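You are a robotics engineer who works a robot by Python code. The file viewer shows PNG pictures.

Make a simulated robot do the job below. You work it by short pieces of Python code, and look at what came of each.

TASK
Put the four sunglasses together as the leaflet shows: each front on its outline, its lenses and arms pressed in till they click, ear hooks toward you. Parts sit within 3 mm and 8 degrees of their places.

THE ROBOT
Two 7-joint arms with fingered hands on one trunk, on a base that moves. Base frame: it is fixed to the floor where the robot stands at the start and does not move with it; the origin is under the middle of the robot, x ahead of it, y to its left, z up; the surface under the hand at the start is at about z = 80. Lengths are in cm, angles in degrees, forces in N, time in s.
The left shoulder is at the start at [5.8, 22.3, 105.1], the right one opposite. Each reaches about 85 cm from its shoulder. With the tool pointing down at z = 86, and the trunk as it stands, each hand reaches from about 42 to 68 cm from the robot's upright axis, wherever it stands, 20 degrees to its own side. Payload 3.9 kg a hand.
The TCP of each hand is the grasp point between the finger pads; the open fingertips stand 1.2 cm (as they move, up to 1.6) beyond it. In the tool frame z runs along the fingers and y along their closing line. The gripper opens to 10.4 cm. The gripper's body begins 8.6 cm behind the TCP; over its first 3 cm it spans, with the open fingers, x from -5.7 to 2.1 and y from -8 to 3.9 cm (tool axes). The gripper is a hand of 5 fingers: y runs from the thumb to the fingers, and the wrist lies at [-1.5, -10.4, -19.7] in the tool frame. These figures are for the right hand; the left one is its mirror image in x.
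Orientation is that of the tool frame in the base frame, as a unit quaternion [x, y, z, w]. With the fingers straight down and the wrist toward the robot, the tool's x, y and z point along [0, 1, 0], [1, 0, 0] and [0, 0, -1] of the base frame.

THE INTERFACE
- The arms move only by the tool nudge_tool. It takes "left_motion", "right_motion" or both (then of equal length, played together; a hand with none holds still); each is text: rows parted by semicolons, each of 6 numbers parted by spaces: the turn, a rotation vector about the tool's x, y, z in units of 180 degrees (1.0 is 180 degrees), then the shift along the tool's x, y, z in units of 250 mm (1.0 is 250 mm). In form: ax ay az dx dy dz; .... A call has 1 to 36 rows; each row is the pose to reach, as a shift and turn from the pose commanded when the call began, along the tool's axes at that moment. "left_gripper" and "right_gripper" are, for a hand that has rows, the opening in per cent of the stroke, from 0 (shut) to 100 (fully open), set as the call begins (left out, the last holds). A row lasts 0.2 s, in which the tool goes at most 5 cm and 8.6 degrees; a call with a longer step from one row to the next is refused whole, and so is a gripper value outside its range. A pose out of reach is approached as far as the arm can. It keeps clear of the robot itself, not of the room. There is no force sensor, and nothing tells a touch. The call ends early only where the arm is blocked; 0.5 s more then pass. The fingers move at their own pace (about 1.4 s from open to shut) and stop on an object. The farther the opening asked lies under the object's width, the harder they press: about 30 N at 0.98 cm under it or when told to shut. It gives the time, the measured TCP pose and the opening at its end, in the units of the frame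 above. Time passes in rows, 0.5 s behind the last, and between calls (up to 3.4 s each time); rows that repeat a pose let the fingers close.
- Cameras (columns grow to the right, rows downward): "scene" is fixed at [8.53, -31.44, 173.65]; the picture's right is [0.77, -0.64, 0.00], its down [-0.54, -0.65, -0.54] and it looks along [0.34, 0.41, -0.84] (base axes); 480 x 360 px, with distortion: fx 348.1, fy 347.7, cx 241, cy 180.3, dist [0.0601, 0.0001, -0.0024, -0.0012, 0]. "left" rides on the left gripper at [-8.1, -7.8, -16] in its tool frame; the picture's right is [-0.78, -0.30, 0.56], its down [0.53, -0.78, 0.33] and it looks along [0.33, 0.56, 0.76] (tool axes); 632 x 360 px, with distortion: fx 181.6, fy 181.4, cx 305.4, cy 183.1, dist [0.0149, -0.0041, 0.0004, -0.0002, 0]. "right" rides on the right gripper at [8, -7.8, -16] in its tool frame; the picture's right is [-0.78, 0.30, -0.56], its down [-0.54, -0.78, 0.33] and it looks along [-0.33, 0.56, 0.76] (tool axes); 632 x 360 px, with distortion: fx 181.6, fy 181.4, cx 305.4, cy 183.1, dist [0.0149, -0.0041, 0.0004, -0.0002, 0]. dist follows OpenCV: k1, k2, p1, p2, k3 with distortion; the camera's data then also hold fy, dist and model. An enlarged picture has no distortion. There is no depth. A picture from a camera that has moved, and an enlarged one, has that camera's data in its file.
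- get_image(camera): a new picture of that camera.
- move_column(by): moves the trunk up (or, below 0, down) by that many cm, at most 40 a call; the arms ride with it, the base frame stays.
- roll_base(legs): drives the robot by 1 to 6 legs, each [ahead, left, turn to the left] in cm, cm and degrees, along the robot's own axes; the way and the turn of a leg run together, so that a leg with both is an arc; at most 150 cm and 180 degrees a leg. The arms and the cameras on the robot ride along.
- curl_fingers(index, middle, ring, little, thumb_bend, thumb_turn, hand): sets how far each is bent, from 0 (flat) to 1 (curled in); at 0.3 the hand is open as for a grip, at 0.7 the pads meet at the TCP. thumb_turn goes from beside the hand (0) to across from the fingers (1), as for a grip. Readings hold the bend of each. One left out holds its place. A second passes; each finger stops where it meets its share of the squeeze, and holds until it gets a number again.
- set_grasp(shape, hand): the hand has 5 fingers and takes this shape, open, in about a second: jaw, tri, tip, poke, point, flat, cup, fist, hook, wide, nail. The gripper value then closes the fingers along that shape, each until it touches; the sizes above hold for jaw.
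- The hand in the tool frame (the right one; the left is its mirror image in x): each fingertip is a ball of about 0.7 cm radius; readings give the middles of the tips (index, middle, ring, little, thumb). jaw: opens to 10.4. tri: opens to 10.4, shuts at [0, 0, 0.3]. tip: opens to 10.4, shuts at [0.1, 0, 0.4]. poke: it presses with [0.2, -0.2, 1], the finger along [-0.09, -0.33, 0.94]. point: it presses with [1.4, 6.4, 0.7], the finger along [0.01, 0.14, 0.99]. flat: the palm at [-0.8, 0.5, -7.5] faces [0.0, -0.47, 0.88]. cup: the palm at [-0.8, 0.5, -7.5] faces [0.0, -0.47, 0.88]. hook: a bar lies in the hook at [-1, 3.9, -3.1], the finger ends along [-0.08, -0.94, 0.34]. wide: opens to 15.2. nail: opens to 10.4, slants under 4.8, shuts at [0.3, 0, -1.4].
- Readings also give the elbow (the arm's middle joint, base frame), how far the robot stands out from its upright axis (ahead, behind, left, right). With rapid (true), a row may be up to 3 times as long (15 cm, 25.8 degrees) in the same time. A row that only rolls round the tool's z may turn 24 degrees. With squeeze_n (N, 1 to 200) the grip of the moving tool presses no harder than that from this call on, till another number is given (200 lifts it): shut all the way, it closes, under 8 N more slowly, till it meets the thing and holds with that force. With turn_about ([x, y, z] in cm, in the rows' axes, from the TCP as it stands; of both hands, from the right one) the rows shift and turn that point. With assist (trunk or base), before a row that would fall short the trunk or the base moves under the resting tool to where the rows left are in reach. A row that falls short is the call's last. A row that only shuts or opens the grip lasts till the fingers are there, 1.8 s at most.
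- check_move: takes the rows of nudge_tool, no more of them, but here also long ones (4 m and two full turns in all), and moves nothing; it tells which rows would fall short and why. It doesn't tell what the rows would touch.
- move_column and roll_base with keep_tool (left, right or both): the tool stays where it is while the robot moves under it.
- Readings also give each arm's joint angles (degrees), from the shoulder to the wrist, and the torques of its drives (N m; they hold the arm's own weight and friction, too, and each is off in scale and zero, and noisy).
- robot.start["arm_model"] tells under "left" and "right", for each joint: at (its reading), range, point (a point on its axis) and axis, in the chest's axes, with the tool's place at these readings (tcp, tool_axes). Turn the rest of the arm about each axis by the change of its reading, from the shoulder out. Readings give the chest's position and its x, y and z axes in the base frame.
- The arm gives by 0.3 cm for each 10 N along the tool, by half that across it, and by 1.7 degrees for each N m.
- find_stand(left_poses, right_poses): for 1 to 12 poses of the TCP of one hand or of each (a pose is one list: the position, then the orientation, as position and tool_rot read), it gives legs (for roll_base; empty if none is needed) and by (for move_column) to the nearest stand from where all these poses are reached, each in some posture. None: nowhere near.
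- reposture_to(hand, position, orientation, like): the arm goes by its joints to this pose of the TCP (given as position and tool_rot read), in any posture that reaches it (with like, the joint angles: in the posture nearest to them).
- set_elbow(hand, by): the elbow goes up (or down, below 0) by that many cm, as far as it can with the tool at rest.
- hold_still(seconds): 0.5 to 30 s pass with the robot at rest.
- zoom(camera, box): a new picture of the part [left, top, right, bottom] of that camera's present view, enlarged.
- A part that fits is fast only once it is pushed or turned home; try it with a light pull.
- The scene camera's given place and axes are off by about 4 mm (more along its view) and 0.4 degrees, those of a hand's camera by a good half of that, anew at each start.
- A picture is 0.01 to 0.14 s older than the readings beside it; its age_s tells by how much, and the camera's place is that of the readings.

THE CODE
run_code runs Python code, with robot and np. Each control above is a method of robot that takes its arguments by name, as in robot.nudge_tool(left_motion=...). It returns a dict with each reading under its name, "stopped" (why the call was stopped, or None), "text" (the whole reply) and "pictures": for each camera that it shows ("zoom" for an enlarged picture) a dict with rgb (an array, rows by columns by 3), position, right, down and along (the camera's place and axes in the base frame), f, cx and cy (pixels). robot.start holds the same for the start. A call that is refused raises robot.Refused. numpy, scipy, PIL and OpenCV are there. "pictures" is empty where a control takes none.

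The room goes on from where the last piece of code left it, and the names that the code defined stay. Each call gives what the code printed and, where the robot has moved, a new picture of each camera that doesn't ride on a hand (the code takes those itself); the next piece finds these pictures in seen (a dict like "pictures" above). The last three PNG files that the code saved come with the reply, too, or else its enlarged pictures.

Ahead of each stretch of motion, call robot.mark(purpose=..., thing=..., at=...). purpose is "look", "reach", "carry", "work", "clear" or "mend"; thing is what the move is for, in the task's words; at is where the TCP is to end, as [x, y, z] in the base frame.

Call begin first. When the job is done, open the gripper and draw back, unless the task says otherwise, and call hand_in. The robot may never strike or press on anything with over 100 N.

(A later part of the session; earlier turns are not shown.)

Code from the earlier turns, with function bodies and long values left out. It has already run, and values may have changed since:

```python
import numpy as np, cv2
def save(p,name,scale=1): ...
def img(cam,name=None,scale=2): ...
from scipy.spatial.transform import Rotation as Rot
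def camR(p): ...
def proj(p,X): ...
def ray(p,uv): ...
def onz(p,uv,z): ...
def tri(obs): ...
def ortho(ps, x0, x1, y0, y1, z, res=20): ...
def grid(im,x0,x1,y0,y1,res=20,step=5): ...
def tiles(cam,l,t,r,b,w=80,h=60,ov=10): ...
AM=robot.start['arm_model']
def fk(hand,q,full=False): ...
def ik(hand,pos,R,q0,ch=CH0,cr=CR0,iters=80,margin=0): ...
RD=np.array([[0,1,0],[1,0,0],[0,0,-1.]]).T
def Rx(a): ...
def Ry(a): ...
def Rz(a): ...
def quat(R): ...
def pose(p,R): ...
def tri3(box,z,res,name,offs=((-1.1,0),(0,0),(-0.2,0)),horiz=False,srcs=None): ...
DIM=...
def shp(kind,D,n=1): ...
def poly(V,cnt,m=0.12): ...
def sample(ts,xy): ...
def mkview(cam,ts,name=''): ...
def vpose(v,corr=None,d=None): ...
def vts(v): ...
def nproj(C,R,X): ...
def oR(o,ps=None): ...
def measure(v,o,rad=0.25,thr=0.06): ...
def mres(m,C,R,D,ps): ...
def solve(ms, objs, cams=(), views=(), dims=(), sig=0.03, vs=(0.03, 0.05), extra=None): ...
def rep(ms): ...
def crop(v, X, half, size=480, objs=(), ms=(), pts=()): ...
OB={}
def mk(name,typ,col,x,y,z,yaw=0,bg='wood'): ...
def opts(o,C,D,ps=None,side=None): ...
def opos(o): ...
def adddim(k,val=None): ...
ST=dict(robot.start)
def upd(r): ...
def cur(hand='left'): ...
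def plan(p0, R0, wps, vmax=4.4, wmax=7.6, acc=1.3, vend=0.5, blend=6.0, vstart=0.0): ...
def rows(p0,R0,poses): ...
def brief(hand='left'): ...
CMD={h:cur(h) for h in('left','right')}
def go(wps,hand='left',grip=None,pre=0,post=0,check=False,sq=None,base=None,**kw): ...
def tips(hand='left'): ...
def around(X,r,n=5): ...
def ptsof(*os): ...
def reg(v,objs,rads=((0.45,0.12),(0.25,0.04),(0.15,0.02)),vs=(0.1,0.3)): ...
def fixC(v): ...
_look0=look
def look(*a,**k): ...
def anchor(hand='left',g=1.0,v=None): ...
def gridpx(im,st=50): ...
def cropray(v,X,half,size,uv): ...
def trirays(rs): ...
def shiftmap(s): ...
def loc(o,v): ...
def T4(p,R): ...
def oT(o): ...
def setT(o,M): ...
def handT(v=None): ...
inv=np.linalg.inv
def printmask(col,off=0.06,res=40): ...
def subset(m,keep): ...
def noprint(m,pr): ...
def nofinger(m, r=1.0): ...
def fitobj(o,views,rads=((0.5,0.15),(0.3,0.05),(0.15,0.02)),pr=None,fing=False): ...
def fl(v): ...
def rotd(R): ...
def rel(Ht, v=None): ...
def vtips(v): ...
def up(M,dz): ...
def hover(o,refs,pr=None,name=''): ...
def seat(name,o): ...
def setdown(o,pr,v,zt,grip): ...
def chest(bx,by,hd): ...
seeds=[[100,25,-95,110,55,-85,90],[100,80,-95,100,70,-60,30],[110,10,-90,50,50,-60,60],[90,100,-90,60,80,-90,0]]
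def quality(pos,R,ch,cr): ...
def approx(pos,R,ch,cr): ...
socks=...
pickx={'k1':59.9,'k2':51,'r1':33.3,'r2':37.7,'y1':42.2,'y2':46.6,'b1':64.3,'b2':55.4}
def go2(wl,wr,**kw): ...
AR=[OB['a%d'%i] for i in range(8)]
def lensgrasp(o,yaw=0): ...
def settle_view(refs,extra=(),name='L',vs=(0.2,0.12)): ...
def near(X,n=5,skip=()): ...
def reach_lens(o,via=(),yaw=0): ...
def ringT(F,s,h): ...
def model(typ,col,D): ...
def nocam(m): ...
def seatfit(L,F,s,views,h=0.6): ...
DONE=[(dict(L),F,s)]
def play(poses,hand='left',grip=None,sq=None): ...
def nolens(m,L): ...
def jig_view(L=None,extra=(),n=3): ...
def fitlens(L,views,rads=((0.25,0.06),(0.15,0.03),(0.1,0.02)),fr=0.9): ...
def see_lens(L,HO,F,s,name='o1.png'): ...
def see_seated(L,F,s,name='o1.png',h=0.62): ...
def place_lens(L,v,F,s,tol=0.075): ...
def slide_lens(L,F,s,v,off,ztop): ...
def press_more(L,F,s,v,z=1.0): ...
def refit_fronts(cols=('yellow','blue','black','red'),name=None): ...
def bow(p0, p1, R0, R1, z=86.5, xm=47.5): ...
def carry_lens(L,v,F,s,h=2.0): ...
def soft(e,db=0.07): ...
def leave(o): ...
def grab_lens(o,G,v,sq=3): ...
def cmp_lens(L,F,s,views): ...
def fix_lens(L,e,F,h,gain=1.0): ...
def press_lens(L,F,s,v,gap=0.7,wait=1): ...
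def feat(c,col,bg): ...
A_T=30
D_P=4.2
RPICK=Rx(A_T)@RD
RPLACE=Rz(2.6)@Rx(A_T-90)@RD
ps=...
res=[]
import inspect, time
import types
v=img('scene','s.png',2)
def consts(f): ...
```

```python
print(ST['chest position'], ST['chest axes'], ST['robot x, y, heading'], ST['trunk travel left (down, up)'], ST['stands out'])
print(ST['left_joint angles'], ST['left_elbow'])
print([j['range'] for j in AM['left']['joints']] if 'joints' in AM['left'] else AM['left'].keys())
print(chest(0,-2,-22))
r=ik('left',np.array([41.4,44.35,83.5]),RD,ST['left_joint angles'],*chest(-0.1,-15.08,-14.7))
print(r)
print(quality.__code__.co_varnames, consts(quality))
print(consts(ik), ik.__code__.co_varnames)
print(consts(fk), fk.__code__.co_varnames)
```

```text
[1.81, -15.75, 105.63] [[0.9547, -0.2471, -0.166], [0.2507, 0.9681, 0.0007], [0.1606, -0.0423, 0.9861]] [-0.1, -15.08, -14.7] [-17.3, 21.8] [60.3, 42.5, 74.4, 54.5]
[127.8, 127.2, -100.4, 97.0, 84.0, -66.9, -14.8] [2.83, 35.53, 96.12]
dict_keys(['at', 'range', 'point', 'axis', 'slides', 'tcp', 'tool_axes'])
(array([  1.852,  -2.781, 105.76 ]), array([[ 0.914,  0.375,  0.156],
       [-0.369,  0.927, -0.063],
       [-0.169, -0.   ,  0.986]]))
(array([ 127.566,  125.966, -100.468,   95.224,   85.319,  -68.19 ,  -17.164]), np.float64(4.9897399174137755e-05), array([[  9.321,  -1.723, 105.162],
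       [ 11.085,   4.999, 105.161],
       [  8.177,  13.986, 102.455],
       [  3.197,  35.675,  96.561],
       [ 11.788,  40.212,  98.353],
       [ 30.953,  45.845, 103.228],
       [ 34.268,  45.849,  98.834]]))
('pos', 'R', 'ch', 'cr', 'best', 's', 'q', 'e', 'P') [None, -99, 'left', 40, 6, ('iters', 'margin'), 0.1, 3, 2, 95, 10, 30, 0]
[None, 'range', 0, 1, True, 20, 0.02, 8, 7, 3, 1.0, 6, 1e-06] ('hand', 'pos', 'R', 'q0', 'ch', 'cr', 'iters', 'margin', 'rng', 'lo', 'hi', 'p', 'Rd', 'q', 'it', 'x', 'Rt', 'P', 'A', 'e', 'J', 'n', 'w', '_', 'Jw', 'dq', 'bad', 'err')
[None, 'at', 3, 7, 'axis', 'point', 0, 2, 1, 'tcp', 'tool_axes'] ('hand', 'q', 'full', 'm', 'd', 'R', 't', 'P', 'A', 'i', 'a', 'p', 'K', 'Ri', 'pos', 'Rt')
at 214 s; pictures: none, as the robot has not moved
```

```python
rng=np.array(AM['left']['range'],float); print(rng)
def poses_for(tilt,dp=4.2):
    RP=Rx(tilt)@RD; RL=Rz(2.6)@Rx(tilt-90)@RD
    P=[];
    for k in ['k1','k2','r1','r2','y1','y2','b1','b2']:
        P.append((k,'pick',np.array([pickx[k],-9.53-dp,82.3]),RP))
        P.append((k,'place',np.array([*socks[k],82.85+dp]),RL))
    return P
def best(pos,R,ch,cr):
    b=(-99,None,None)
    for s in seeds:
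        q,e,P=ik('left',pos,R,s,ch,cr,iters=50,margin=12)
        if e<0.15:
            m=min((q-rng[:,0]).min(),(rng[:,1]-q).min())
            if m>b[0]: b=(m,q,P)
    return b
t0=time.time()
for tilt in (20,30):
  for st in [(0,-2,-22),(0,-4,-18),(2,0,-25),(0,2,-25)]:
    for dz in (0,8):
        ch,cr=chest(*st); ch=ch+np.array([0,0,dz])
        ms=[best(p,R,ch,cr)[0] for k,_,p,R in poses_for(tilt)]
        print(tilt,st,dz,np.round(ms).astype(int))
    if time.time()-t0>100: break
```

```text
[[ -66.  170.]
 [ -23.  147.]
 [-147.  147.]
 [   2.  144.]
 [-164.  164.]
 [-115.  115.]
 [-172.  172.]]
20 (0, -2, -22) 0 [ 19  28  15  19  13  16  16  12  15  12  16 -99  24  21  14  16]
20 (0, -2, -22) 8 [ 25  12  14  46  15  47  14 -99  15  12  14  38  30  39  19  19]
20 (0, -4, -18) 0 [ 21  32  14  16  12  14  16 -99  14  15  14  25  26  12  16  17]
20 (0, -4, -18) 8 [ 26  32  16  50  15  51  13 -99  14  12  13  40  31  41  21  19]
20 (2, 0, -25) 0 [ 16  22  16  30  12  29  15  21  15 -99  16 -99  21 -99  15 -99]
20 (2, 0, -25) 8 [22 12 14 42 14 43 14 26 15 12 15 32 27 32 16 18]
20 (0, 2, -25) 0 [ 19  23  14  33  13  33  16  20  14 -99  14 -99  24 -99  16 -99]
20 (0, 2, -25) 8 [24 12 15 44 14 44 13 32 13 12 14 29 30 36 19 25]
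30 (0, -2, -22) 0 [ 16  25  16  25  12  25  13  14  15 -99  16 -99  20 -99  14  16]
30 (0, -2, -22) 8 [ 20  30  15  42 -99  42  14  12  15  15  15  32  26  33  15  33]
30 (0, -4, -18) 0 [ 17  29  15  22  12  19  14  12  15 -99  15  16  22  16  15  23]
30 (0, -4, -18) 8 [ 21  35  14  45 -99  47  14 -99  14  18  14  35  25  36  16  19]
30 (2, 0, -25) 0 [ 15  18  17  20 -99  19  12  24  14 -99  15 -99  17 -99  15 -99]
30 (2, 0, -25) 8 [ 17  16  16  37 -99  37  13  31  14 -99  15  30  22  32  15  27]
30 (0, 2, -25) 0 [ 16  20  15  23 -99  20  13  23  15 -99  14 -99  20 -99  14 -99]
30 (0, 2, -25) 8 [ 20  26  15  39 -99  39  12  35  13 -99  14  28  24  32  15  34]
at 214 s; pictures: none, as the robot has not moved
```

```python
def baseT(bx,by,hd,dz=0):
    M=np.eye(4); M[:3,:3]=Rz(hd); M[:3,3]=[bx,by,dz]; return M
def mkT(p,R):
    M=np.eye(4); M[:3,:3]=R; M[:3,3]=p; return M
def rowtxt(p0,R0,poses):
    out=[]
    for p,R in poses:
        rv=Rot.from_matrix(R0.T@R).as_rotvec()/np.pi
        d=R0.T@(np.array(p)-p0)/25
        out.append(' '.join('%.5f'%x for x in np.r_[rv,d]))
    return '; '.join(out)
def dry(stand,dz,poses):
    M=baseT(*ST['robot x, y, heading'])@np.linalg.inv(baseT(*stand,dz))
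    ps=[]
    for p,R in poses:
        T=M@mkT(p,R); ps.append((T[:3,3],T[:3,:3]))
    p0,R0=CMD['left']
    ps=[(p0+[4,-4,8],R0)]+ps
    r=robot.check_move(left_motion=rowtxt(p0,R0,ps))
    return r
def cyc(k,k2,tilt,dp=4.4):
    RP=Rx(tilt)@RD; RL=Rz(2.6)@Rx(tilt-90)@RD
    pk=np.array([pickx[k],-9.53-dp,82.3]); pl=np.array([*socks[k],82.85+dp]); pk2=np.array([pickx[k2],-9.53-dp,82.3])
    return [(np.array([48,8,95.]),RD),(pk+[0,0,5],RP),(pk,RP),(pk+[0,0,8],RP),(np.array([(pk[0]+pl[0])/2,6,103]),Rx(tilt-45)@RD),(pl+[0,0,15],RL),(pl,RL),(pl+[0,4,2],RL),(pl+[0,4,16],RL),(np.array([(pk2[0]+pl[0])/2,6,103]),Rx(tilt-45)@RD),(pk2+[0,0,5],RP),(pk2,RP)]
r=dry((0,-2,-22),0,cyc('k1','k2',30))
print(r['text']); print(r.keys())
```

```text
every row is in reach
left fingertips at the last pose, as now bent (base frame): [[53.0, -20.8, 81.5], [52.8, -19.3, 82.3], [51.3, -21.1, 88.3], [51.1, -20.5, 89.4], [50.9, -20.3, 82.0]]
dict_keys(['stopped', 'text', 'every row is in reach', 'left fingertips at the last pose, as now bent (base frame)', 'pictures'])
at 214 s; pictures: scene
```

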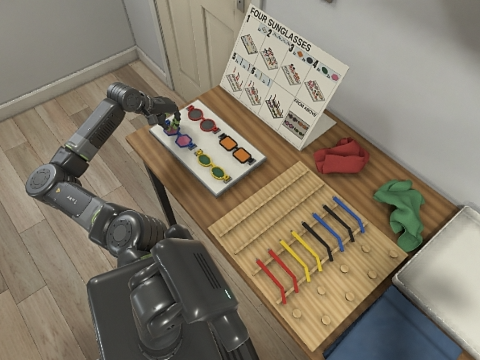

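```python
order=['k1','k2','r1','r2','y1','y2','b1','b2']
t0=time.time()
for tilt,st,dz in [(30,(0,-2,-22),0),(30,(0,-2,-22),6),(25,(0,-2,-22),0),(25,(0,-2,-22),6)]:
    print('==',tilt,st,dz)
    for i,k in enumerate(order):
        r=dry(st,dz,cyc(k,order[min(i+1,7)],tilt))
        t=r['text'].split('\n')
        print(k, ' | '.join(x for x in t if 'fingertips' not in x)[:330])
    print(time.time()-t0)
```

```text
== 30 (0, -2, -22) 0
k1 every row is in reach
k2 every row is in reach
r1 every row is in reach
r2 every row is in reach
y1 every row is in reach
y2 every row is in reach
b1 every row is in reach
b2 every row is in reach
2.5219409465789795
== 30 (0, -2, -22) 6
k1 every row is in reach
k2 left hand would fall short: row 11, 12, 13 (row 11: joint 4 at its end (1 is at the shoulder); short by 6.3 cm and 9.0 degrees; another posture of the arm reaches the last pose; with assist the robot looks for a place from which the rows are in reach)
r1 left hand would fall short: row 6, 7, 8, 9, 10, 11 (row 6: joint 4 at its end (1 is at the shoulder); short by 8.4 cm and 16.0 degrees; another posture of the arm reaches the last pose; with assist the robot looks for a place from which the rows are in reach)
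r2 every row is in reach
y1 left hand would fall short: row 6, 7, 8, 9, 10, 11 (row 6: joint 4 at its end (1 is at the shoulder); short by 5.0 cm and 10.0 degrees; another posture of the arm reaches the last pose; with assist the robot looks for a place from which the rows are in reach)
y2 left hand would fall short: row 7, 8 (row 7: joint 4 at its end (1 is at the shoulder); short by 24.5 cm and 46.0 degrees; another posture of the arm reaches the last pose; with assist the robot looks for a place from which the rows are in reach)
b1 every row is in reach
b2 every row is in reach
6.216310739517212
== 25 (0, -2, -22) 0
k1 every row is in reach
k2 every row is in reach
r1 every row is in reach
r2 every row is in reach
y1 every row is in reach
y2 every row is in reach
b1 every row is in reach
b2 every row is in reach
8.245900630950928
== 25 (0, -2, -22) 6
k1 every row is in reach
k2 left hand would fall short: row 11, 12, 13 (row 11: joint 4 at its end (1 is at the shoulder); short by 6.3 cm and 9.0 degrees; another posture of the arm reaches the last pose; with assist the robot looks for a place from which the rows are in reach)
r1 left hand would fall short: row 6, 7, 8, 9, 10, 11, 12 (row 6: joint 4 at its end (1 is at the shoulder); short by 10.8 cm and 19.0 degrees; another posture of the arm reaches the last pose; with assist the robot looks for a place from which the rows are in reach)
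r2 left hand would fall short: row 6, 7 (row 6: joint 4 at its end (1 is at the shoulder); short by 6.1 cm and 12.0 degrees; another posture of the arm reaches the last pose; with assist the robot looks for a place from which the rows are in reach)
y1 left hand would fall short: row 6, 7, 8, 9, 10, 11 (row 6: joint 4 at its end (1 is at the shoulder); short by 6.9 cm and 13.0 degrees; another posture of the arm reaches the last pose; with assist the robot looks for a place from which the rows are in reach)
y2 left hand would fall short: row 6, 7, 8 (row 6: joint 4 at its end (1 is at the shoulder); short by 1.9 cm and 4.0 degrees; another posture of the arm reaches the last pose; with assist the robot looks for a place from which the rows are in reach)
b1 every row is in reach
b2 every row is in reach
11.998058319091797
at 214 s; pictures: scene
```

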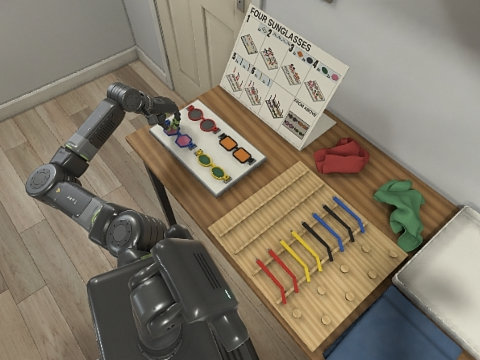

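```python
vS=look('scene',ptsof(*AR),'S')
print(len(vS['ts']))
old=[o['p'].copy() for o in AR]
for o in AR:
    m=fitobj(o,[vS],rads=((0.25,0.05),(0.15,0.02)))
for o,p in zip(AR,old): print(o['name'],o['col'],np.round(o['p']-p,3),np.round(opos(o),2),np.round(o['p'][5],2))
save(np.hstack([crop(vS,opos(OB['a6'])+[0,-5,0],8,objs=AR),crop(vS,opos(OB['a1'])+[0,-5,0],8,objs=AR)]),'o1.png')
for st in [(0,-3,-20),(0,-1,-24),(1,-2,-22),(-1,-2,-22),(0,-3,-24),(0,-1,-20)]:
    bad=[]
    for i,k in enumerate(order):
        r=dry(st,0,cyc(k,order[min(i+1,7)],30))
        if 'every row' not in r['text']: bad.append((k,r['text'][27:130]))
    print(st,bad)
```

```text
6
a0 red [ 0.004 -0.023  0.     0.     0.    -0.058] [33.33 -9.52 82.05] -0.06
a1 red [ 0.002 -0.011  0.     0.     0.    -0.136] [37.74 -9.52 82.05] -0.08
a2 yellow [ 0.006 -0.002  0.     0.     0.    -0.08 ] [42.18 -9.49 82.05] -0.14
a3 yellow [0.008 0.021 0.    0.    0.    0.008] [46.58 -9.49 82.05] -0.05
a4 black [-0.028  0.014  0.     0.     0.    -0.159] [51.01 -9.55 82.05] -0.11
a5 blue [-0.034  0.006  0.     0.     0.     0.036] [55.39 -9.53 82.05] -0.07
a6 black [-0.04  -0.015  0.     0.     0.     0.096] [59.84 -9.57 82.05] -0.07
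a7 blue [-0.028  0.013  0.     0.     0.     0.116] [64.23 -9.54 82.05] -0.13
(0, -3, -20) []
(0, -1, -24) [('y1', ' row 7 (row 7: joint 4 at its end (1 is at the shoulder); short by 7.9 cm and 33.0 degrees; another pos')]
(1, -2, -22) [('y1', ' row 7 (row 7: joint 4 at its end (1 is at the shoulder); short by 8.0 cm and 34.0 degrees; another pos')]
(-1, -2, -22) []
(0, -3, -24) []
(0, -1, -20) []
at 214 s; pictures: scene, o1.png
```

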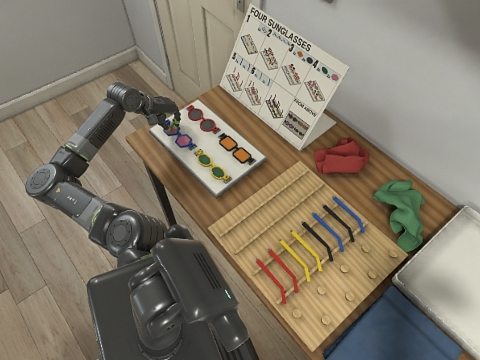

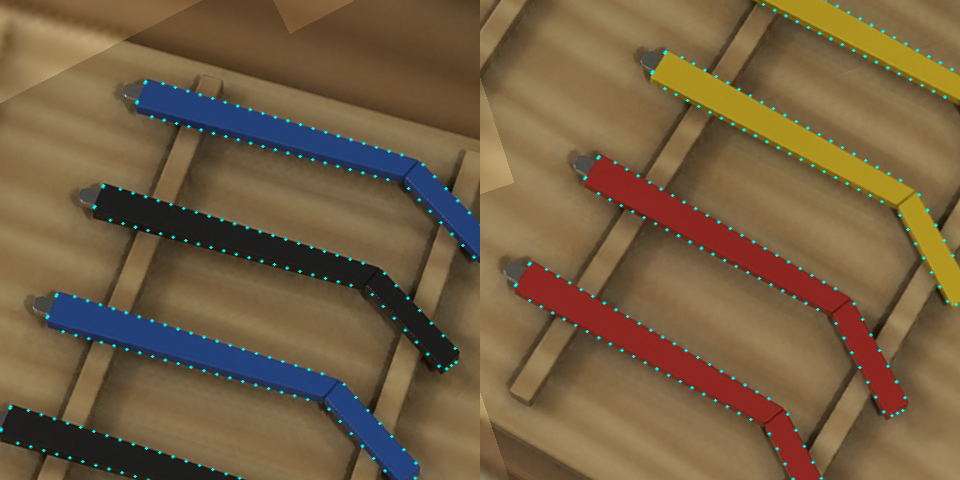

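```python
TILT=30; D_P=4.4
RPICK=Rx(TILT)@Ry(-2)@RD
new=(-0.5,-2.5,-21.5)
M=baseT(*ST['robot x, y, heading'])@np.linalg.inv(baseT(*new))
Th=M@mkT([59.85,-14.6,90.5],RPICK)
print(Th[:3,3])
p0,R0=CMD['left']
wps=[(p0+[0,0,3.5],None),(np.array([48,34,90.]),RD),(np.array([54,10,93.]),RD),(Th[:3,3],Th[:3,:3])]
go(wps,check=True)
```

```text
[ 61.258 -19.949  90.5  ]
20 rows: every row is in reach
left fingertips at the last pose, as now bent (base frame): [[62.2, -20.3, 89.7], [62.1, -18.9, 90.6], [60.4, -20.6, 96.4], [60.2, -20.0, 97.6], [60.2, -19.8, 90.2]]
at 214 s; pictures: scene
```

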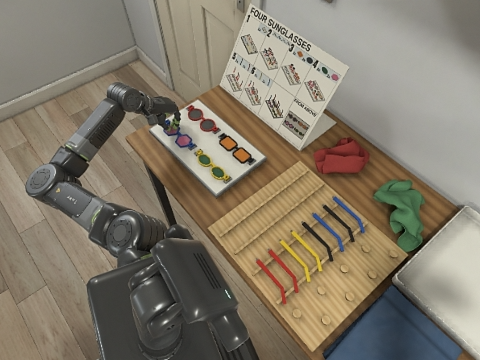

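```python
robot.mark(purpose='reach',thing='black arm (first)',at=[59.85,-14.6,90.5])
go(wps)
r=robot.roll_base(legs=[[-4.3,11.85,-6.8]]); upd(r); print(r['stopped'], ST['robot x, y, heading'])
r=robot.set_grasp(shape='tip',hand='left'); upd(r)
print(r['text'])
```

```text
left t 219.1 pos [ 61.22 -20.06  90.29] rot [30.01  0.    6.07] w 0.83 stop None q [113.8, 7.7, -106.3, 74.4, 65.2, -101.9, 72.9]
   20 rows; off the command by [-0.038 -0.111 -0.21 ] [-0.07  0.17 -0.01]
None [-0.28, -2.45, -21.6]
time_s: 221.9
left_position: [59.61, -14.9, 90.39]
left_tool_rot: [0.687, 0.678, 0.195, -0.17]
left_gripper_width: 9.43
left_shape: tip
left_bend: [0.32, 0.92, 0.95, 0.96, 0.32, 0.99]
left_fingertips: [[-0.23, 5.66, 0.32], [0.9, -0.38, -4.62], [2.49, -0.73, -5.52], [3.62, -0.83, -6.18], [0.0, -5.68, 0.17]]
left_joint angles: [113.8, 7.5, -106.4, 74.3, 65.1, -102.1, 72.9]
left_joint torques: [15.43, 1.02, 7.2, -1.98, -0.65, -0.13, 0.02]
left_elbow: [43.67, 6.6, 112.62]
right_position: [38.79, -47.95, 111.21]
right_tool_rot: [0.827, 0.563, 0.0, -0.001]
right_gripper_width: 10.37
right_shape: jaw
right_bend: [0.3, 0.3, 0.3, 0.3, 0.3, 0.97]
right_fingertips: [[0.64, 5.79, 0.24], [-1.08, 5.93, 0.37], [-2.82, 5.87, 0.02], [-4.3, 5.66, -1.92], [0.0, -5.84, 0.21]]
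right_joint angles: [114.2, 51.1, -60.5, 95.7, -102.9, 102.8, -140.4]
right_joint torques: [11.95, -2.33, 7.74, -1.11, -0.38, -0.73, 0.05]
right_elbow: [7.44, -55.54, 111.66]
trunk travel left (down, up): [-17.5, 21.6]
robot x, y, heading: [-0.27, -2.45, -21.6]
stands out: [66.6, 42.3, 31.8, 54.6]
chest position: [1.53, -3.36, 105.77]
chest axes: [[0.9172, -0.361, -0.1684], [0.3665, 0.9304, 0.0014], [0.1562, -0.063, 0.9857]]
at 222 s; pictures: scene
```

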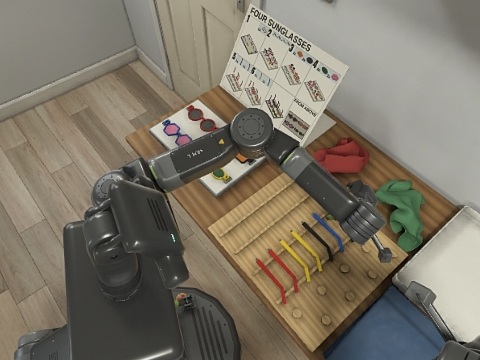

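```python
CMD['right']=cur('right'); CMD['left']=cur('left')
a=OB['a6']
v=settle_view([OB['a5'],OB['a6'],OB['a7'],OB['a4']],extra=[tips()])
H=handT(v); print(np.round(H[:3,3],2), rotd(H[:3,:3]@RPICK.T), np.round(cur()[0],2))
img('left','l.png',2)
save(crop(v,opos(a)+[0,-5,0],12,size=900,objs=AR,pts=vtips(v)),'o1.png')
```

```text
view [ 0.046 -0.151  0.002] [0.04  0.075 0.065] a5/L 60/61 0.023; a6/L 58/61 0.052; a7/L 61/61 0.011; a4/L 61/61 0.048;
[ 59.65 -15.04  90.41] [0.155 0.004 0.025] [ 59.61 -14.9   90.39]
at 222 s; pictures: l.png, o1.png
```

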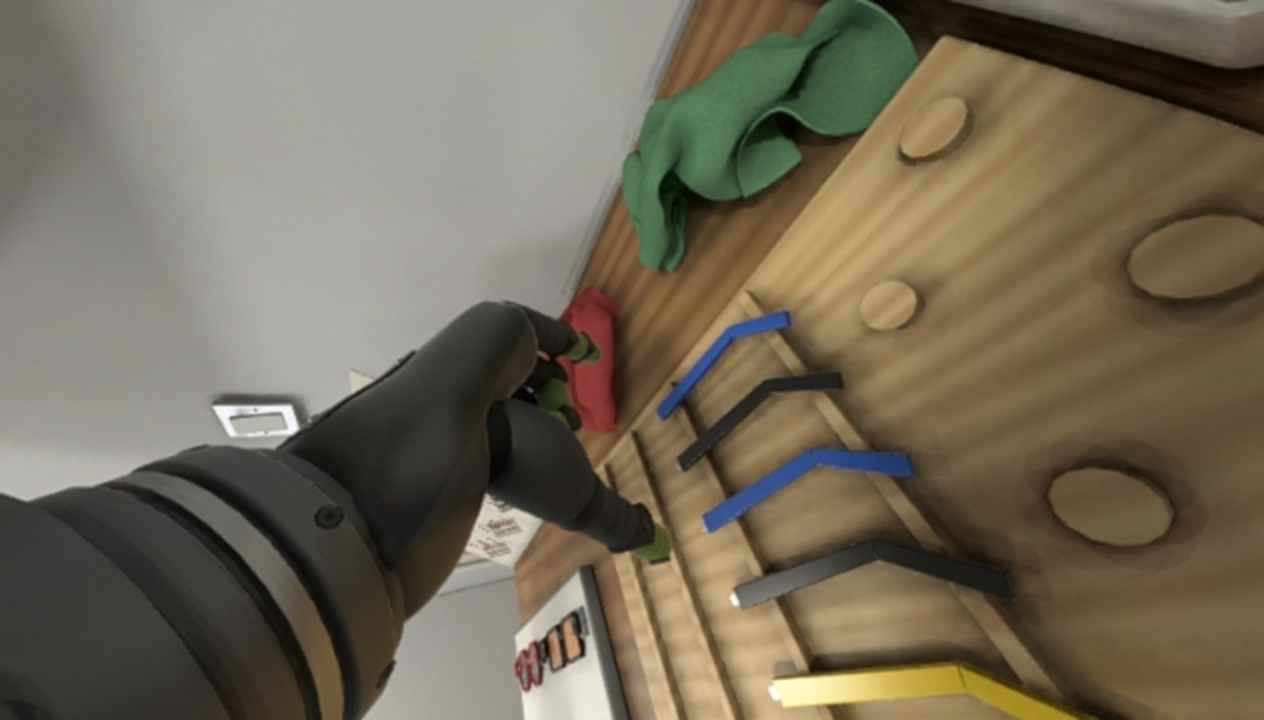

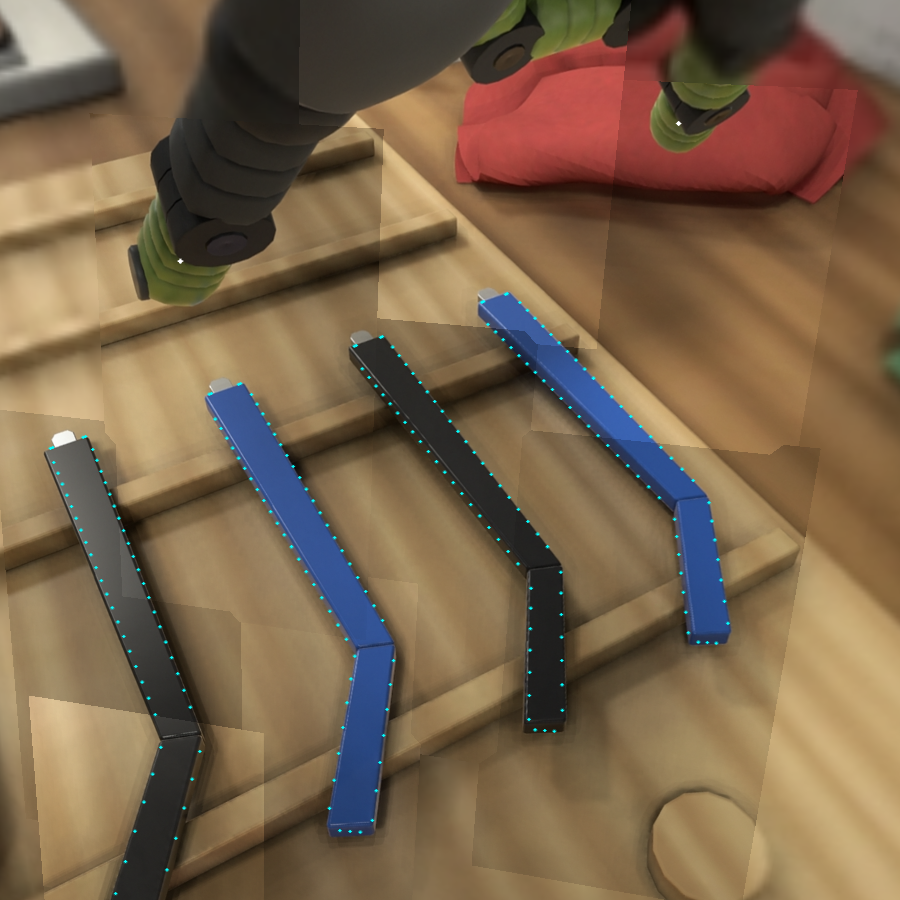

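```python
DIM['w0@black']=0.565; DIM['w1@black']=0.385
def minrot(a,b):
    a=a/np.linalg.norm(a); b=b/np.linalg.norm(b); c=np.cross(a,b); s=np.linalg.norm(c)
    return np.eye(3) if s<1e-9 else Rot.from_rotvec(c/s*np.arctan2(s,a@b)).as_matrix()
TI=np.array([-0.15,1.2,0.40]); TT=np.array([0,-1.2,0.30])   # expected ball centres when holding
def armgrasp(o):
    R=Rx(TILT)@RD
    R=minrot(R@(TI-TT),np.array([1.,0,0]))@R
    G=mkT(np.array([0,-D_P,0])-R@((TI+TT)/2),R)
    return oT(o)@G
G=armgrasp(a); print(np.round(G[:3,3],2), rotd(G[:3,:3]@RPICK.T))
x=rel(G,v); print(x)
```

```text
[ 59.82 -14.08  82.39] [-0.064 -2.119  2.835]
(array([ 59.777, -13.947,  82.366]), array([[-0.058,  0.997,  0.045],
       [ 0.867,  0.028,  0.497],
       [ 0.495,  0.068, -0.866]]))
at 222 s; pictures: none, as the robot has not moved
```

```python
robot.mark(purpose='reach',thing='black arm (first)',at=fl(G[:3,3]))
go([(x[0]+[0,0,4],x[1],2.2),(x[0],x[1],1.5)],grip=2.6)
print(ST['left_fingertips'])
v=settle_view([OB['a5'],OB['a6'],OB['a7'],OB['a4']],extra=[tips()])
H=handT(v); print(np.round(H[:3,3],2), rotd(H[:3,:3]@G[:3,:3].T), np.round(cur()[0],2))
tp=vtips(v); print(np.round((tp[[0,4]]-opos(a))@oR(a),2))
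save(crop(v,opos(a)+[0,-4.4,0],7,size=900,objs=AR,pts=vtips(v)),'o1.png')
```

```text
left t 224.3 pos [ 59.91 -13.64  82.35] rot [30.01 -3.12  2.71] w 2.83 stop None q [106.0, 7.5, -110.7, 74.9, 59.8, -99.3, 81.5]
   6 rows; off the command by [ 0.133  0.307 -0.016] [0.22 0.23 0.21]
[[0.09, 2.04, 0.38], [0.89, -0.46, -4.71], [2.49, -0.73, -5.52], [3.75, -0.81, -6.21], [0.07, -2.12, 0.29]]
view [ 0.026 -0.057  0.006] [-0.07  -0.046 -0.071] a5/L 47/61 0.024; a6/L 35/61 0.018; a7/L 39/61 0.008; a4/L 48/61 0.015;
[ 59.95 -13.71  82.35] [-0.025  0.196 -0.053] [ 59.91 -13.64  82.35]
Traceback (most recent call last):
  File "code102", line 7, in <module>
    tp=vtips(v); print(np.round((tp[[0,4]]-opos(a))@oR(a),2))
                                 ~~^^^^^^^
IndexError: index 4 is out of bounds for axis 0 with size 3
at 224 s; pictures: scene, 1689_zoom.png, 1690_zoom.png, 1691_zoom.png
```

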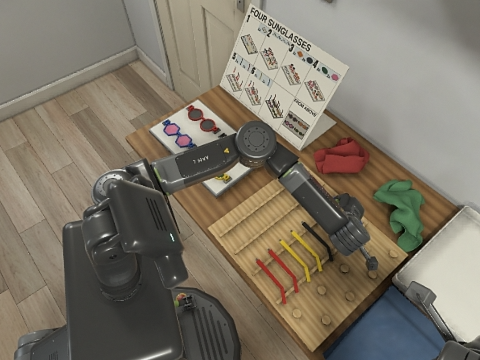

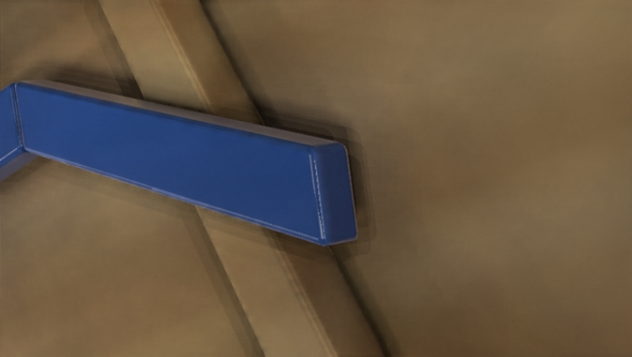

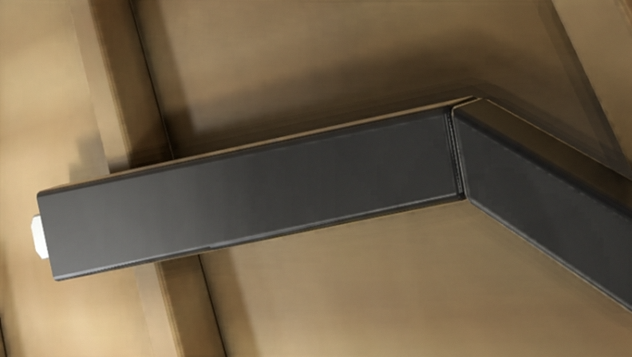

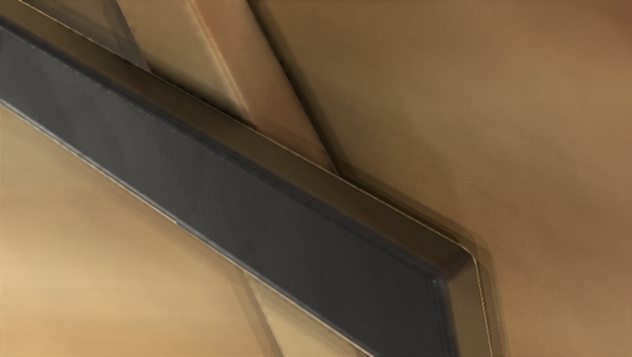

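```python
def ptips(v):
    H=handT(v); t=np.array(ST['left_fingertips'])[[0,4]]
    return t@H[:3,:3].T+H[:3,3]
tp=ptips(v); print(np.round((tp-opos(a))@oR(a),2))
save(crop(v,opos(a)+[0,-4.4,0],6,size=900,objs=AR,pts=tp),'o1.png')
vs2=look('scene',np.vstack([tp,around(tp.mean(0),3)]) if True else tp,'S')
save(crop(vs2,tp.mean(0),6,size=700,objs=[a],pts=tp),'o2.png')
```

```text
[[ 2.16 -3.81  0.15]
 [-1.99 -4.   -0.05]]
at 224 s; pictures: o1.png, o2.png
```

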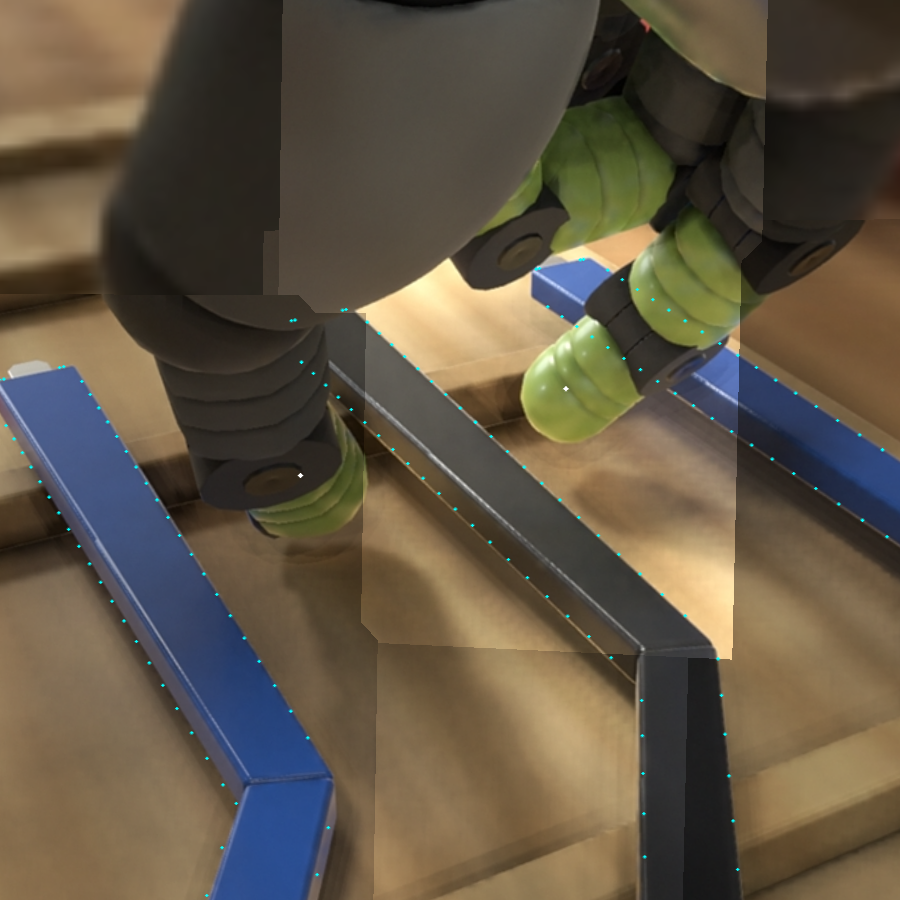

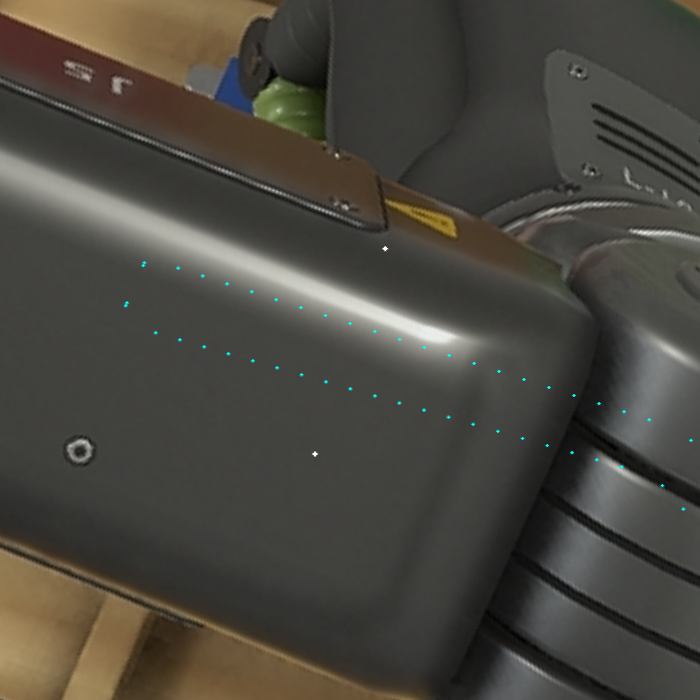

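```python
D_P=4.0
TI=np.array([-0.05,1.2,0.39]); TT=np.array([0.02,-1.2,0.30])
play([CMD['left']]*2,grip=0,sq=6)
print(ST['left_fingertips'], ST['left_gripper_width'])
def see_arm(o,refs,name='o1.png',free=[0,1,2,3,4,5],half=6):
    v=settle_view(refs,extra=[ptsof(o),tips()])
    return v
v=see_arm(a,[OB['a5'],OB['a7'],OB['a4']])
tp=ptips(v); print(np.round((tp-opos(a))@oR(a),2))
save(crop(v,opos(a)+[0,-5.4,0],7,size=900,objs=AR,pts=tp),'o1.png')
```

```text
left t 226.4 pos [ 59.91 -13.66  82.38] rot [30.01 -3.12  2.71] w 0.54 stop None q [106.0, 7.5, -110.7, 74.9, 59.9, -99.3, 81.5]
   2 rows; off the command by [0.133 0.287 0.014] [0.22 0.23 0.21] torques [15.44, 0.86, 7.05, -1.76, -0.56, -0.19, 0.03]
[[-0.08, 1.06, 0.39], [0.94, -0.24, -5.39], [2.42, -0.69, -6.24], [3.6, -0.64, -6.76], [-0.03, -1.16, 0.24]] 0.54
view [ 0.018 -0.029 -0.016] [-0.066  0.02  -0.027] a5/L 58/61 0.013; a7/L 42/61 0.009; a4/L 48/61 0.018;
[[ 1.19 -3.96  0.02]
 [-1.03 -4.07  0.03]]
at 226 s; pictures: scene, o1.png
```

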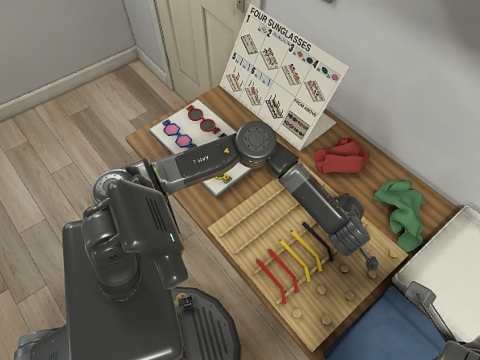

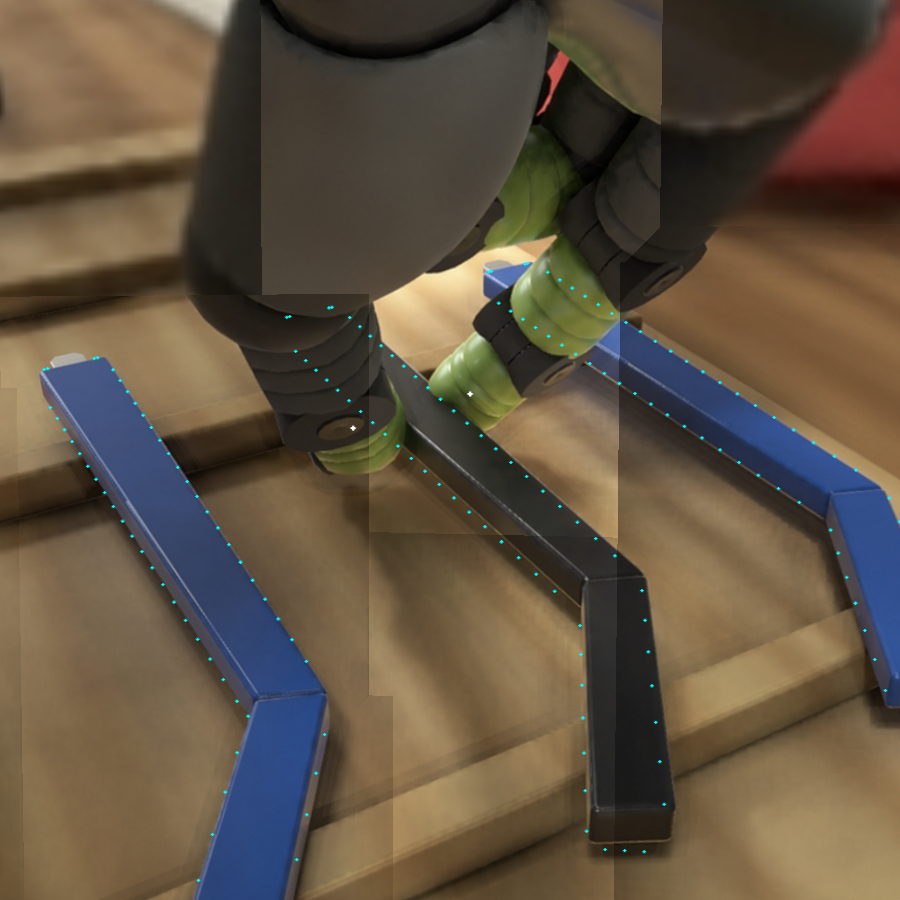

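```python
def fit_held(o,views,pri=None,sig=None,rads=((0.3,0.06),(0.15,0.03),(0.1,0.02)),free=[0,1,2,3,4,5]):
    o['free']=list(free)
    if sig is not None: o['pri']=o['p'].copy() if pri is None else pri; o['sig']=sig
    for rad,sg in rads:
        ms=[]
        for vv in views:
            m=measure(vv,o,rad)
            m=nofinger(m,1.0)
            ms.append(m)
        solve(ms,[o],sig=sg)
    return ms
A=dict(name='A',typ='arm',col='black',p=np.r_[opos(a),a['p'][3:]],free=[0,1,2,3,4,5],bg='wood')
ms=fit_held(A,[v],sig=[0.2,0.05,0.05,1,3,2])
print(rep(ms), np.round(A['p'],2), np.round(A['sd'],2))
HO=inv(handT(v))@oT(A); print(np.round(HO,3))
print(np.round((ptips(v)-opos(A))@oR(A),2))
save(crop(v,opos(A)+[0,-7.4,0],6,size=900,objs=[A],ms=ms),'o1.png')
```

```text
A/L 25/61 0.004; [59.92 -9.57 82.06 -0.02  1.28 -0.03] [0.06 0.05 0.05 0.38 2.28 0.31]
[[-0.072  0.865  0.497  3.413]
 [ 0.996  0.032  0.087  0.085]
 [ 0.059  0.501 -0.863  2.338]
 [ 0.     0.     0.     1.   ]]
[[ 1.11 -3.96  0.03]
 [-1.12 -4.07 -0.01]]
at 226 s; pictures: o1.png
```

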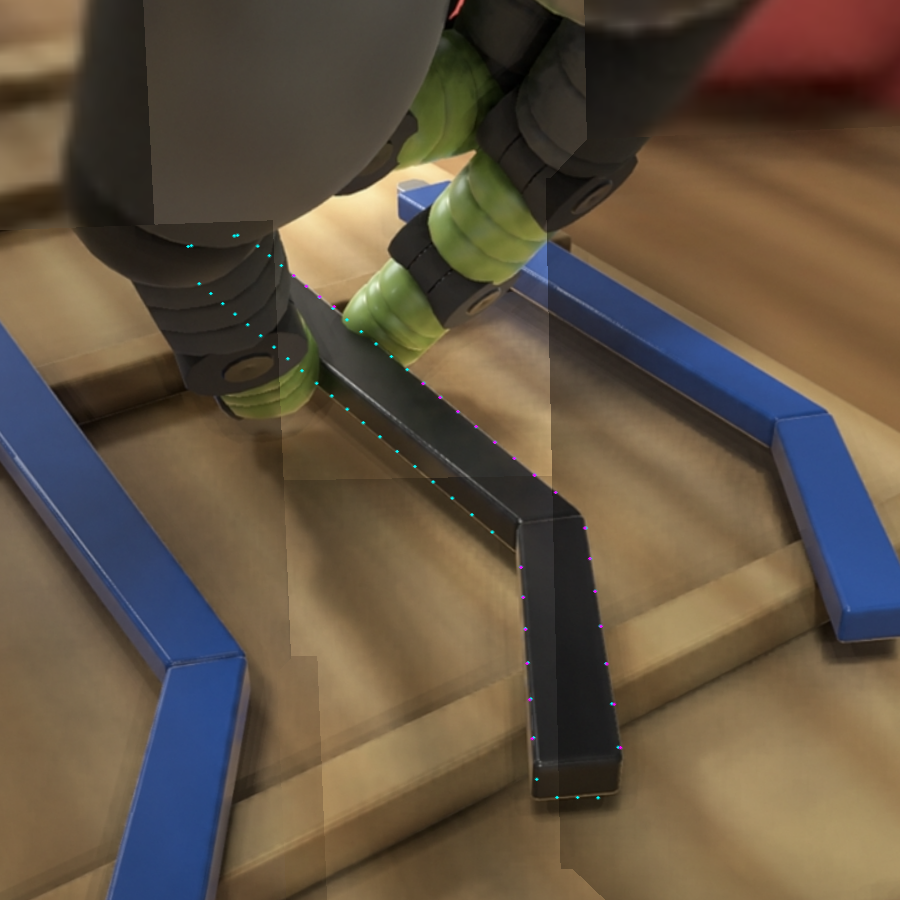

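```python
SX,SY,SZ=0.59,6.79,1.04
def sockT(F,s,h=0.0):
    return oT(F)@mkT([SX,s*SY,SZ+h],Rx(-90))
def slerp(R0,R1,t):
    return Rot.from_rotvec(t*Rot.from_matrix(R1@R0.T).as_rotvec()).as_matrix()@R0
F=OB['f_black']; s=-1
Ht=sockT(F,s,1.4)@inv(HO); x=rel(Ht,v); print(np.round(Ht[:3,3],2))
p0,R0=CMD['left']
wps=[(p0+[0,0,3.5],None,2.0),(np.array([57,1,92.]),slerp(R0,x[1],0.5)),(x[0]+[0,-1,3.5],x[1]),(x[0],x[1],1.8)]
go(wps,check=True)
```

```text
[53.84 17.59 88.37]
18 rows: every row is in reach
left fingertips at the last pose, as now bent (base frame): [[54.7, 17.3, 88.3], [52.7, 22.6, 90.4], [52.1, 23.9, 89.5], [51.9, 25.0, 88.7], [52.6, 17.1, 88.3]]
at 226 s; pictures: scene
```

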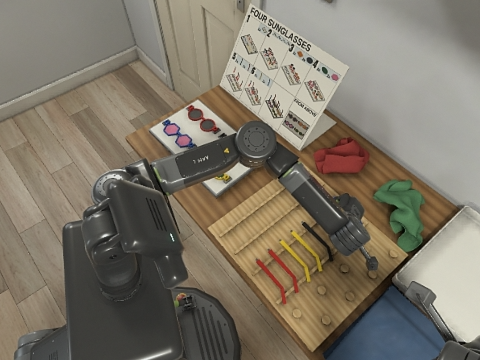

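```python
robot.mark(purpose='carry',thing='black arm (first)',at=fl((sockT(F,s,0)@inv(HO))[:3,3]))
go(wps)
print(ST['left_elbow'], ST['left_gripper_width'])
img('left','l.png',2)
A['R0']=Rx(-90); A['bg']='white'
setT(A,handT()@HO); print(np.round(A['p'],2))
vS=look('scene',np.vstack([ptsof(A),ptsof(F)]),'S')
save(np.hstack([crop(vS,opos(A)+[0,0,5],9,size=600,objs=[A,F]),crop(vS,opos(A)+[0,0,-0.7],2.5,size=600,objs=[A,F])]),'o1.png')
```

```text
left t 231.1 pos [53.66 17.43 88.34] rot [-60.23  -2.29   7.82] w 0.54 stop None q [106.7, 111.5, -110.1, 122.7, 106.9, -16.4, 43.5]
   18 rows; off the command by [-0.004  0.093 -0.02 ] [-0.1   0.22 -0.06]
[15.34, 48.9, 103.2] 0.54
[53.66 17.09 84.22 -0.29 -0.03  2.55]
at 231 s; pictures: scene, l.png, o1.png
```

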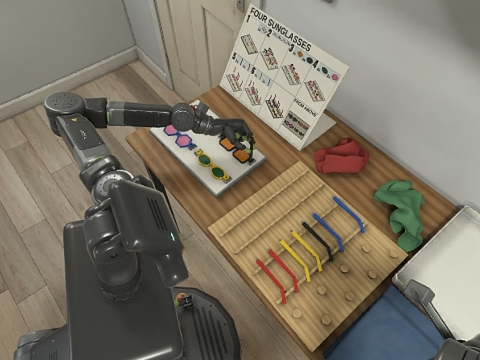

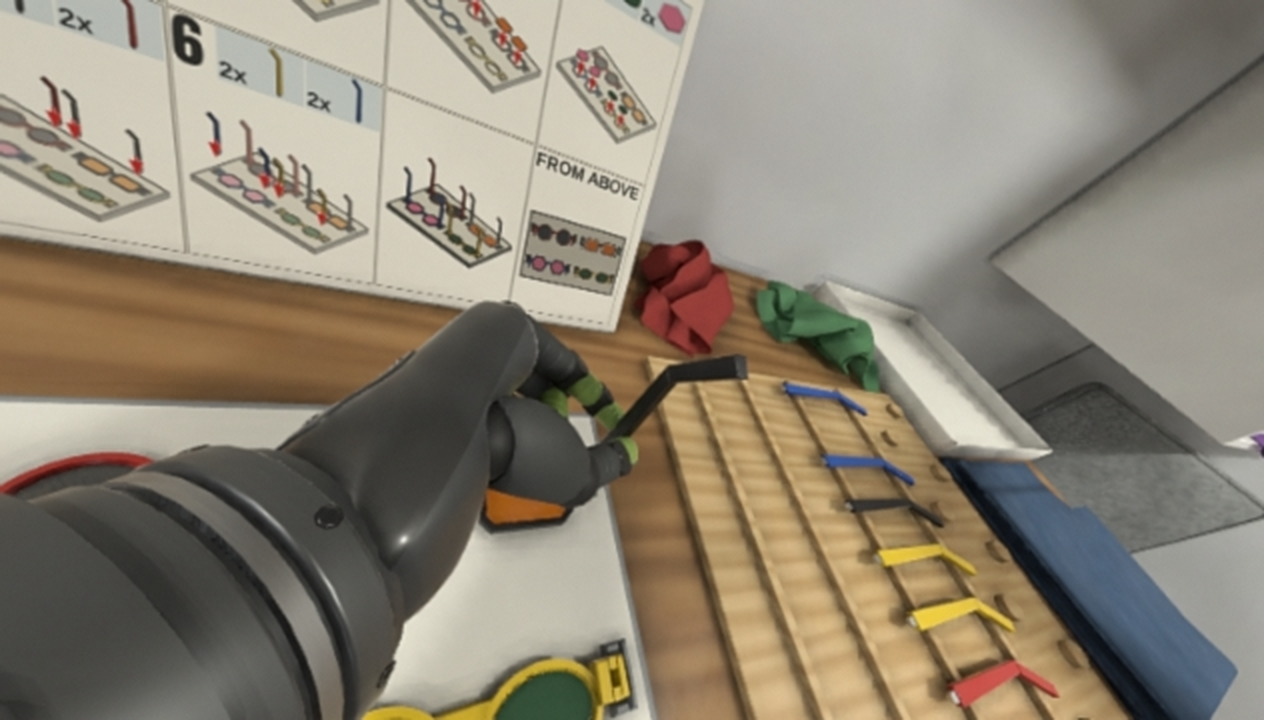

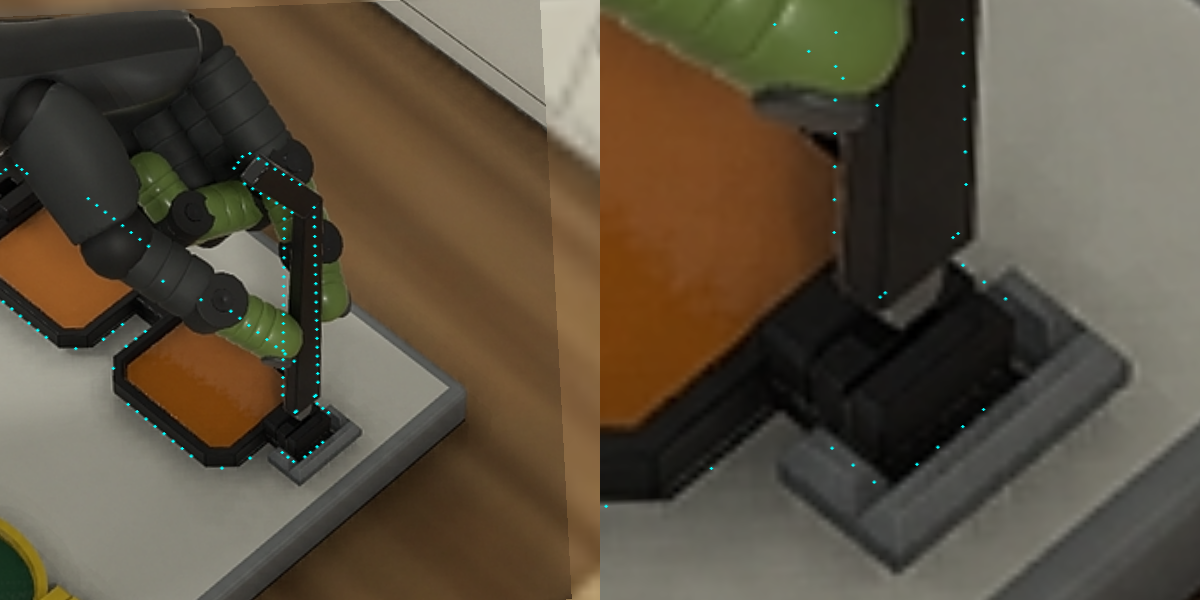

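```python
TR=[OB['a%d'%i] for i in (0,1,2,3,4,5,7)]
v=settle_view([OB['f_yellow']]+TR,extra=[ptsof(A)])
setT(A,handT(v)@HO); print('by hand',np.round(A['p'],2))
ms=fit_held(A,[v,vS],sig=[0.15,0.15,0.1,1.5,1.5,3])
print(rep(ms),np.round(A['p'],2),np.round(A['sd'],2))
E=inv(oT(F))@oT(A); print('in front',np.round(E[:3,3]-[SX,s*SY,SZ],2), rotd(E[:3,:3]@Rx(90)))
def sockpts(F,s):
    pts=[]
    for sx in (-1,1):
        for t in np.linspace(-1,1,4): pts.append([SX+sx*0.33,s*SY+t*0.185,SZ])
    for sy in (-1,1):
        for t in np.linspace(-1,1,6): pts.append([SX+t*0.33,s*SY+sy*0.185,SZ])
    return np.array(pts)@oR(F).T+opos(F)
def bright(im,g=0.5): return (255*(im/255.)**g).astype(np.uint8)
c=sockT(F,s)[:3,3]
save(np.hstack([bright(crop(vS,c+[0,0,0.3],1.8,size=700)),bright(crop(vS,c+[0,0,0.3],1.8,size=700,objs=[A,F],ms=ms[1:],pts=sockpts(F,s)))]),'o1.png')
save(crop(v,opos(A)+[0,0,8],6,size=700,objs=[A],ms=ms[:1]),'o2.png')
```

```text
view [0.168 0.044 0.08 ] [ 0.2   -0.106 -0.029] f_yellow/L 22/60 0.021; a1/L 60/61 0.029; a2/L 55/61 0.029; a3/L 60/61 0.020; a4/L 52/61 0.033; a5/L 54/61 0.013; a7/L 59/61 0.010;
by hand [53.75 17.1  84.28 -0.32  0.1   2.47]
A/L 40/61 0.006; A/S 15/61 0.010; [53.72 17.04 84.19  0.12  0.85  3.19] [0.02 0.02 0.03 0.27 0.2  1.15]
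in front [-0.12 -0.23  1.35] [0.136 0.849 0.749]
at 231 s; pictures: o1.png, o2.png
```

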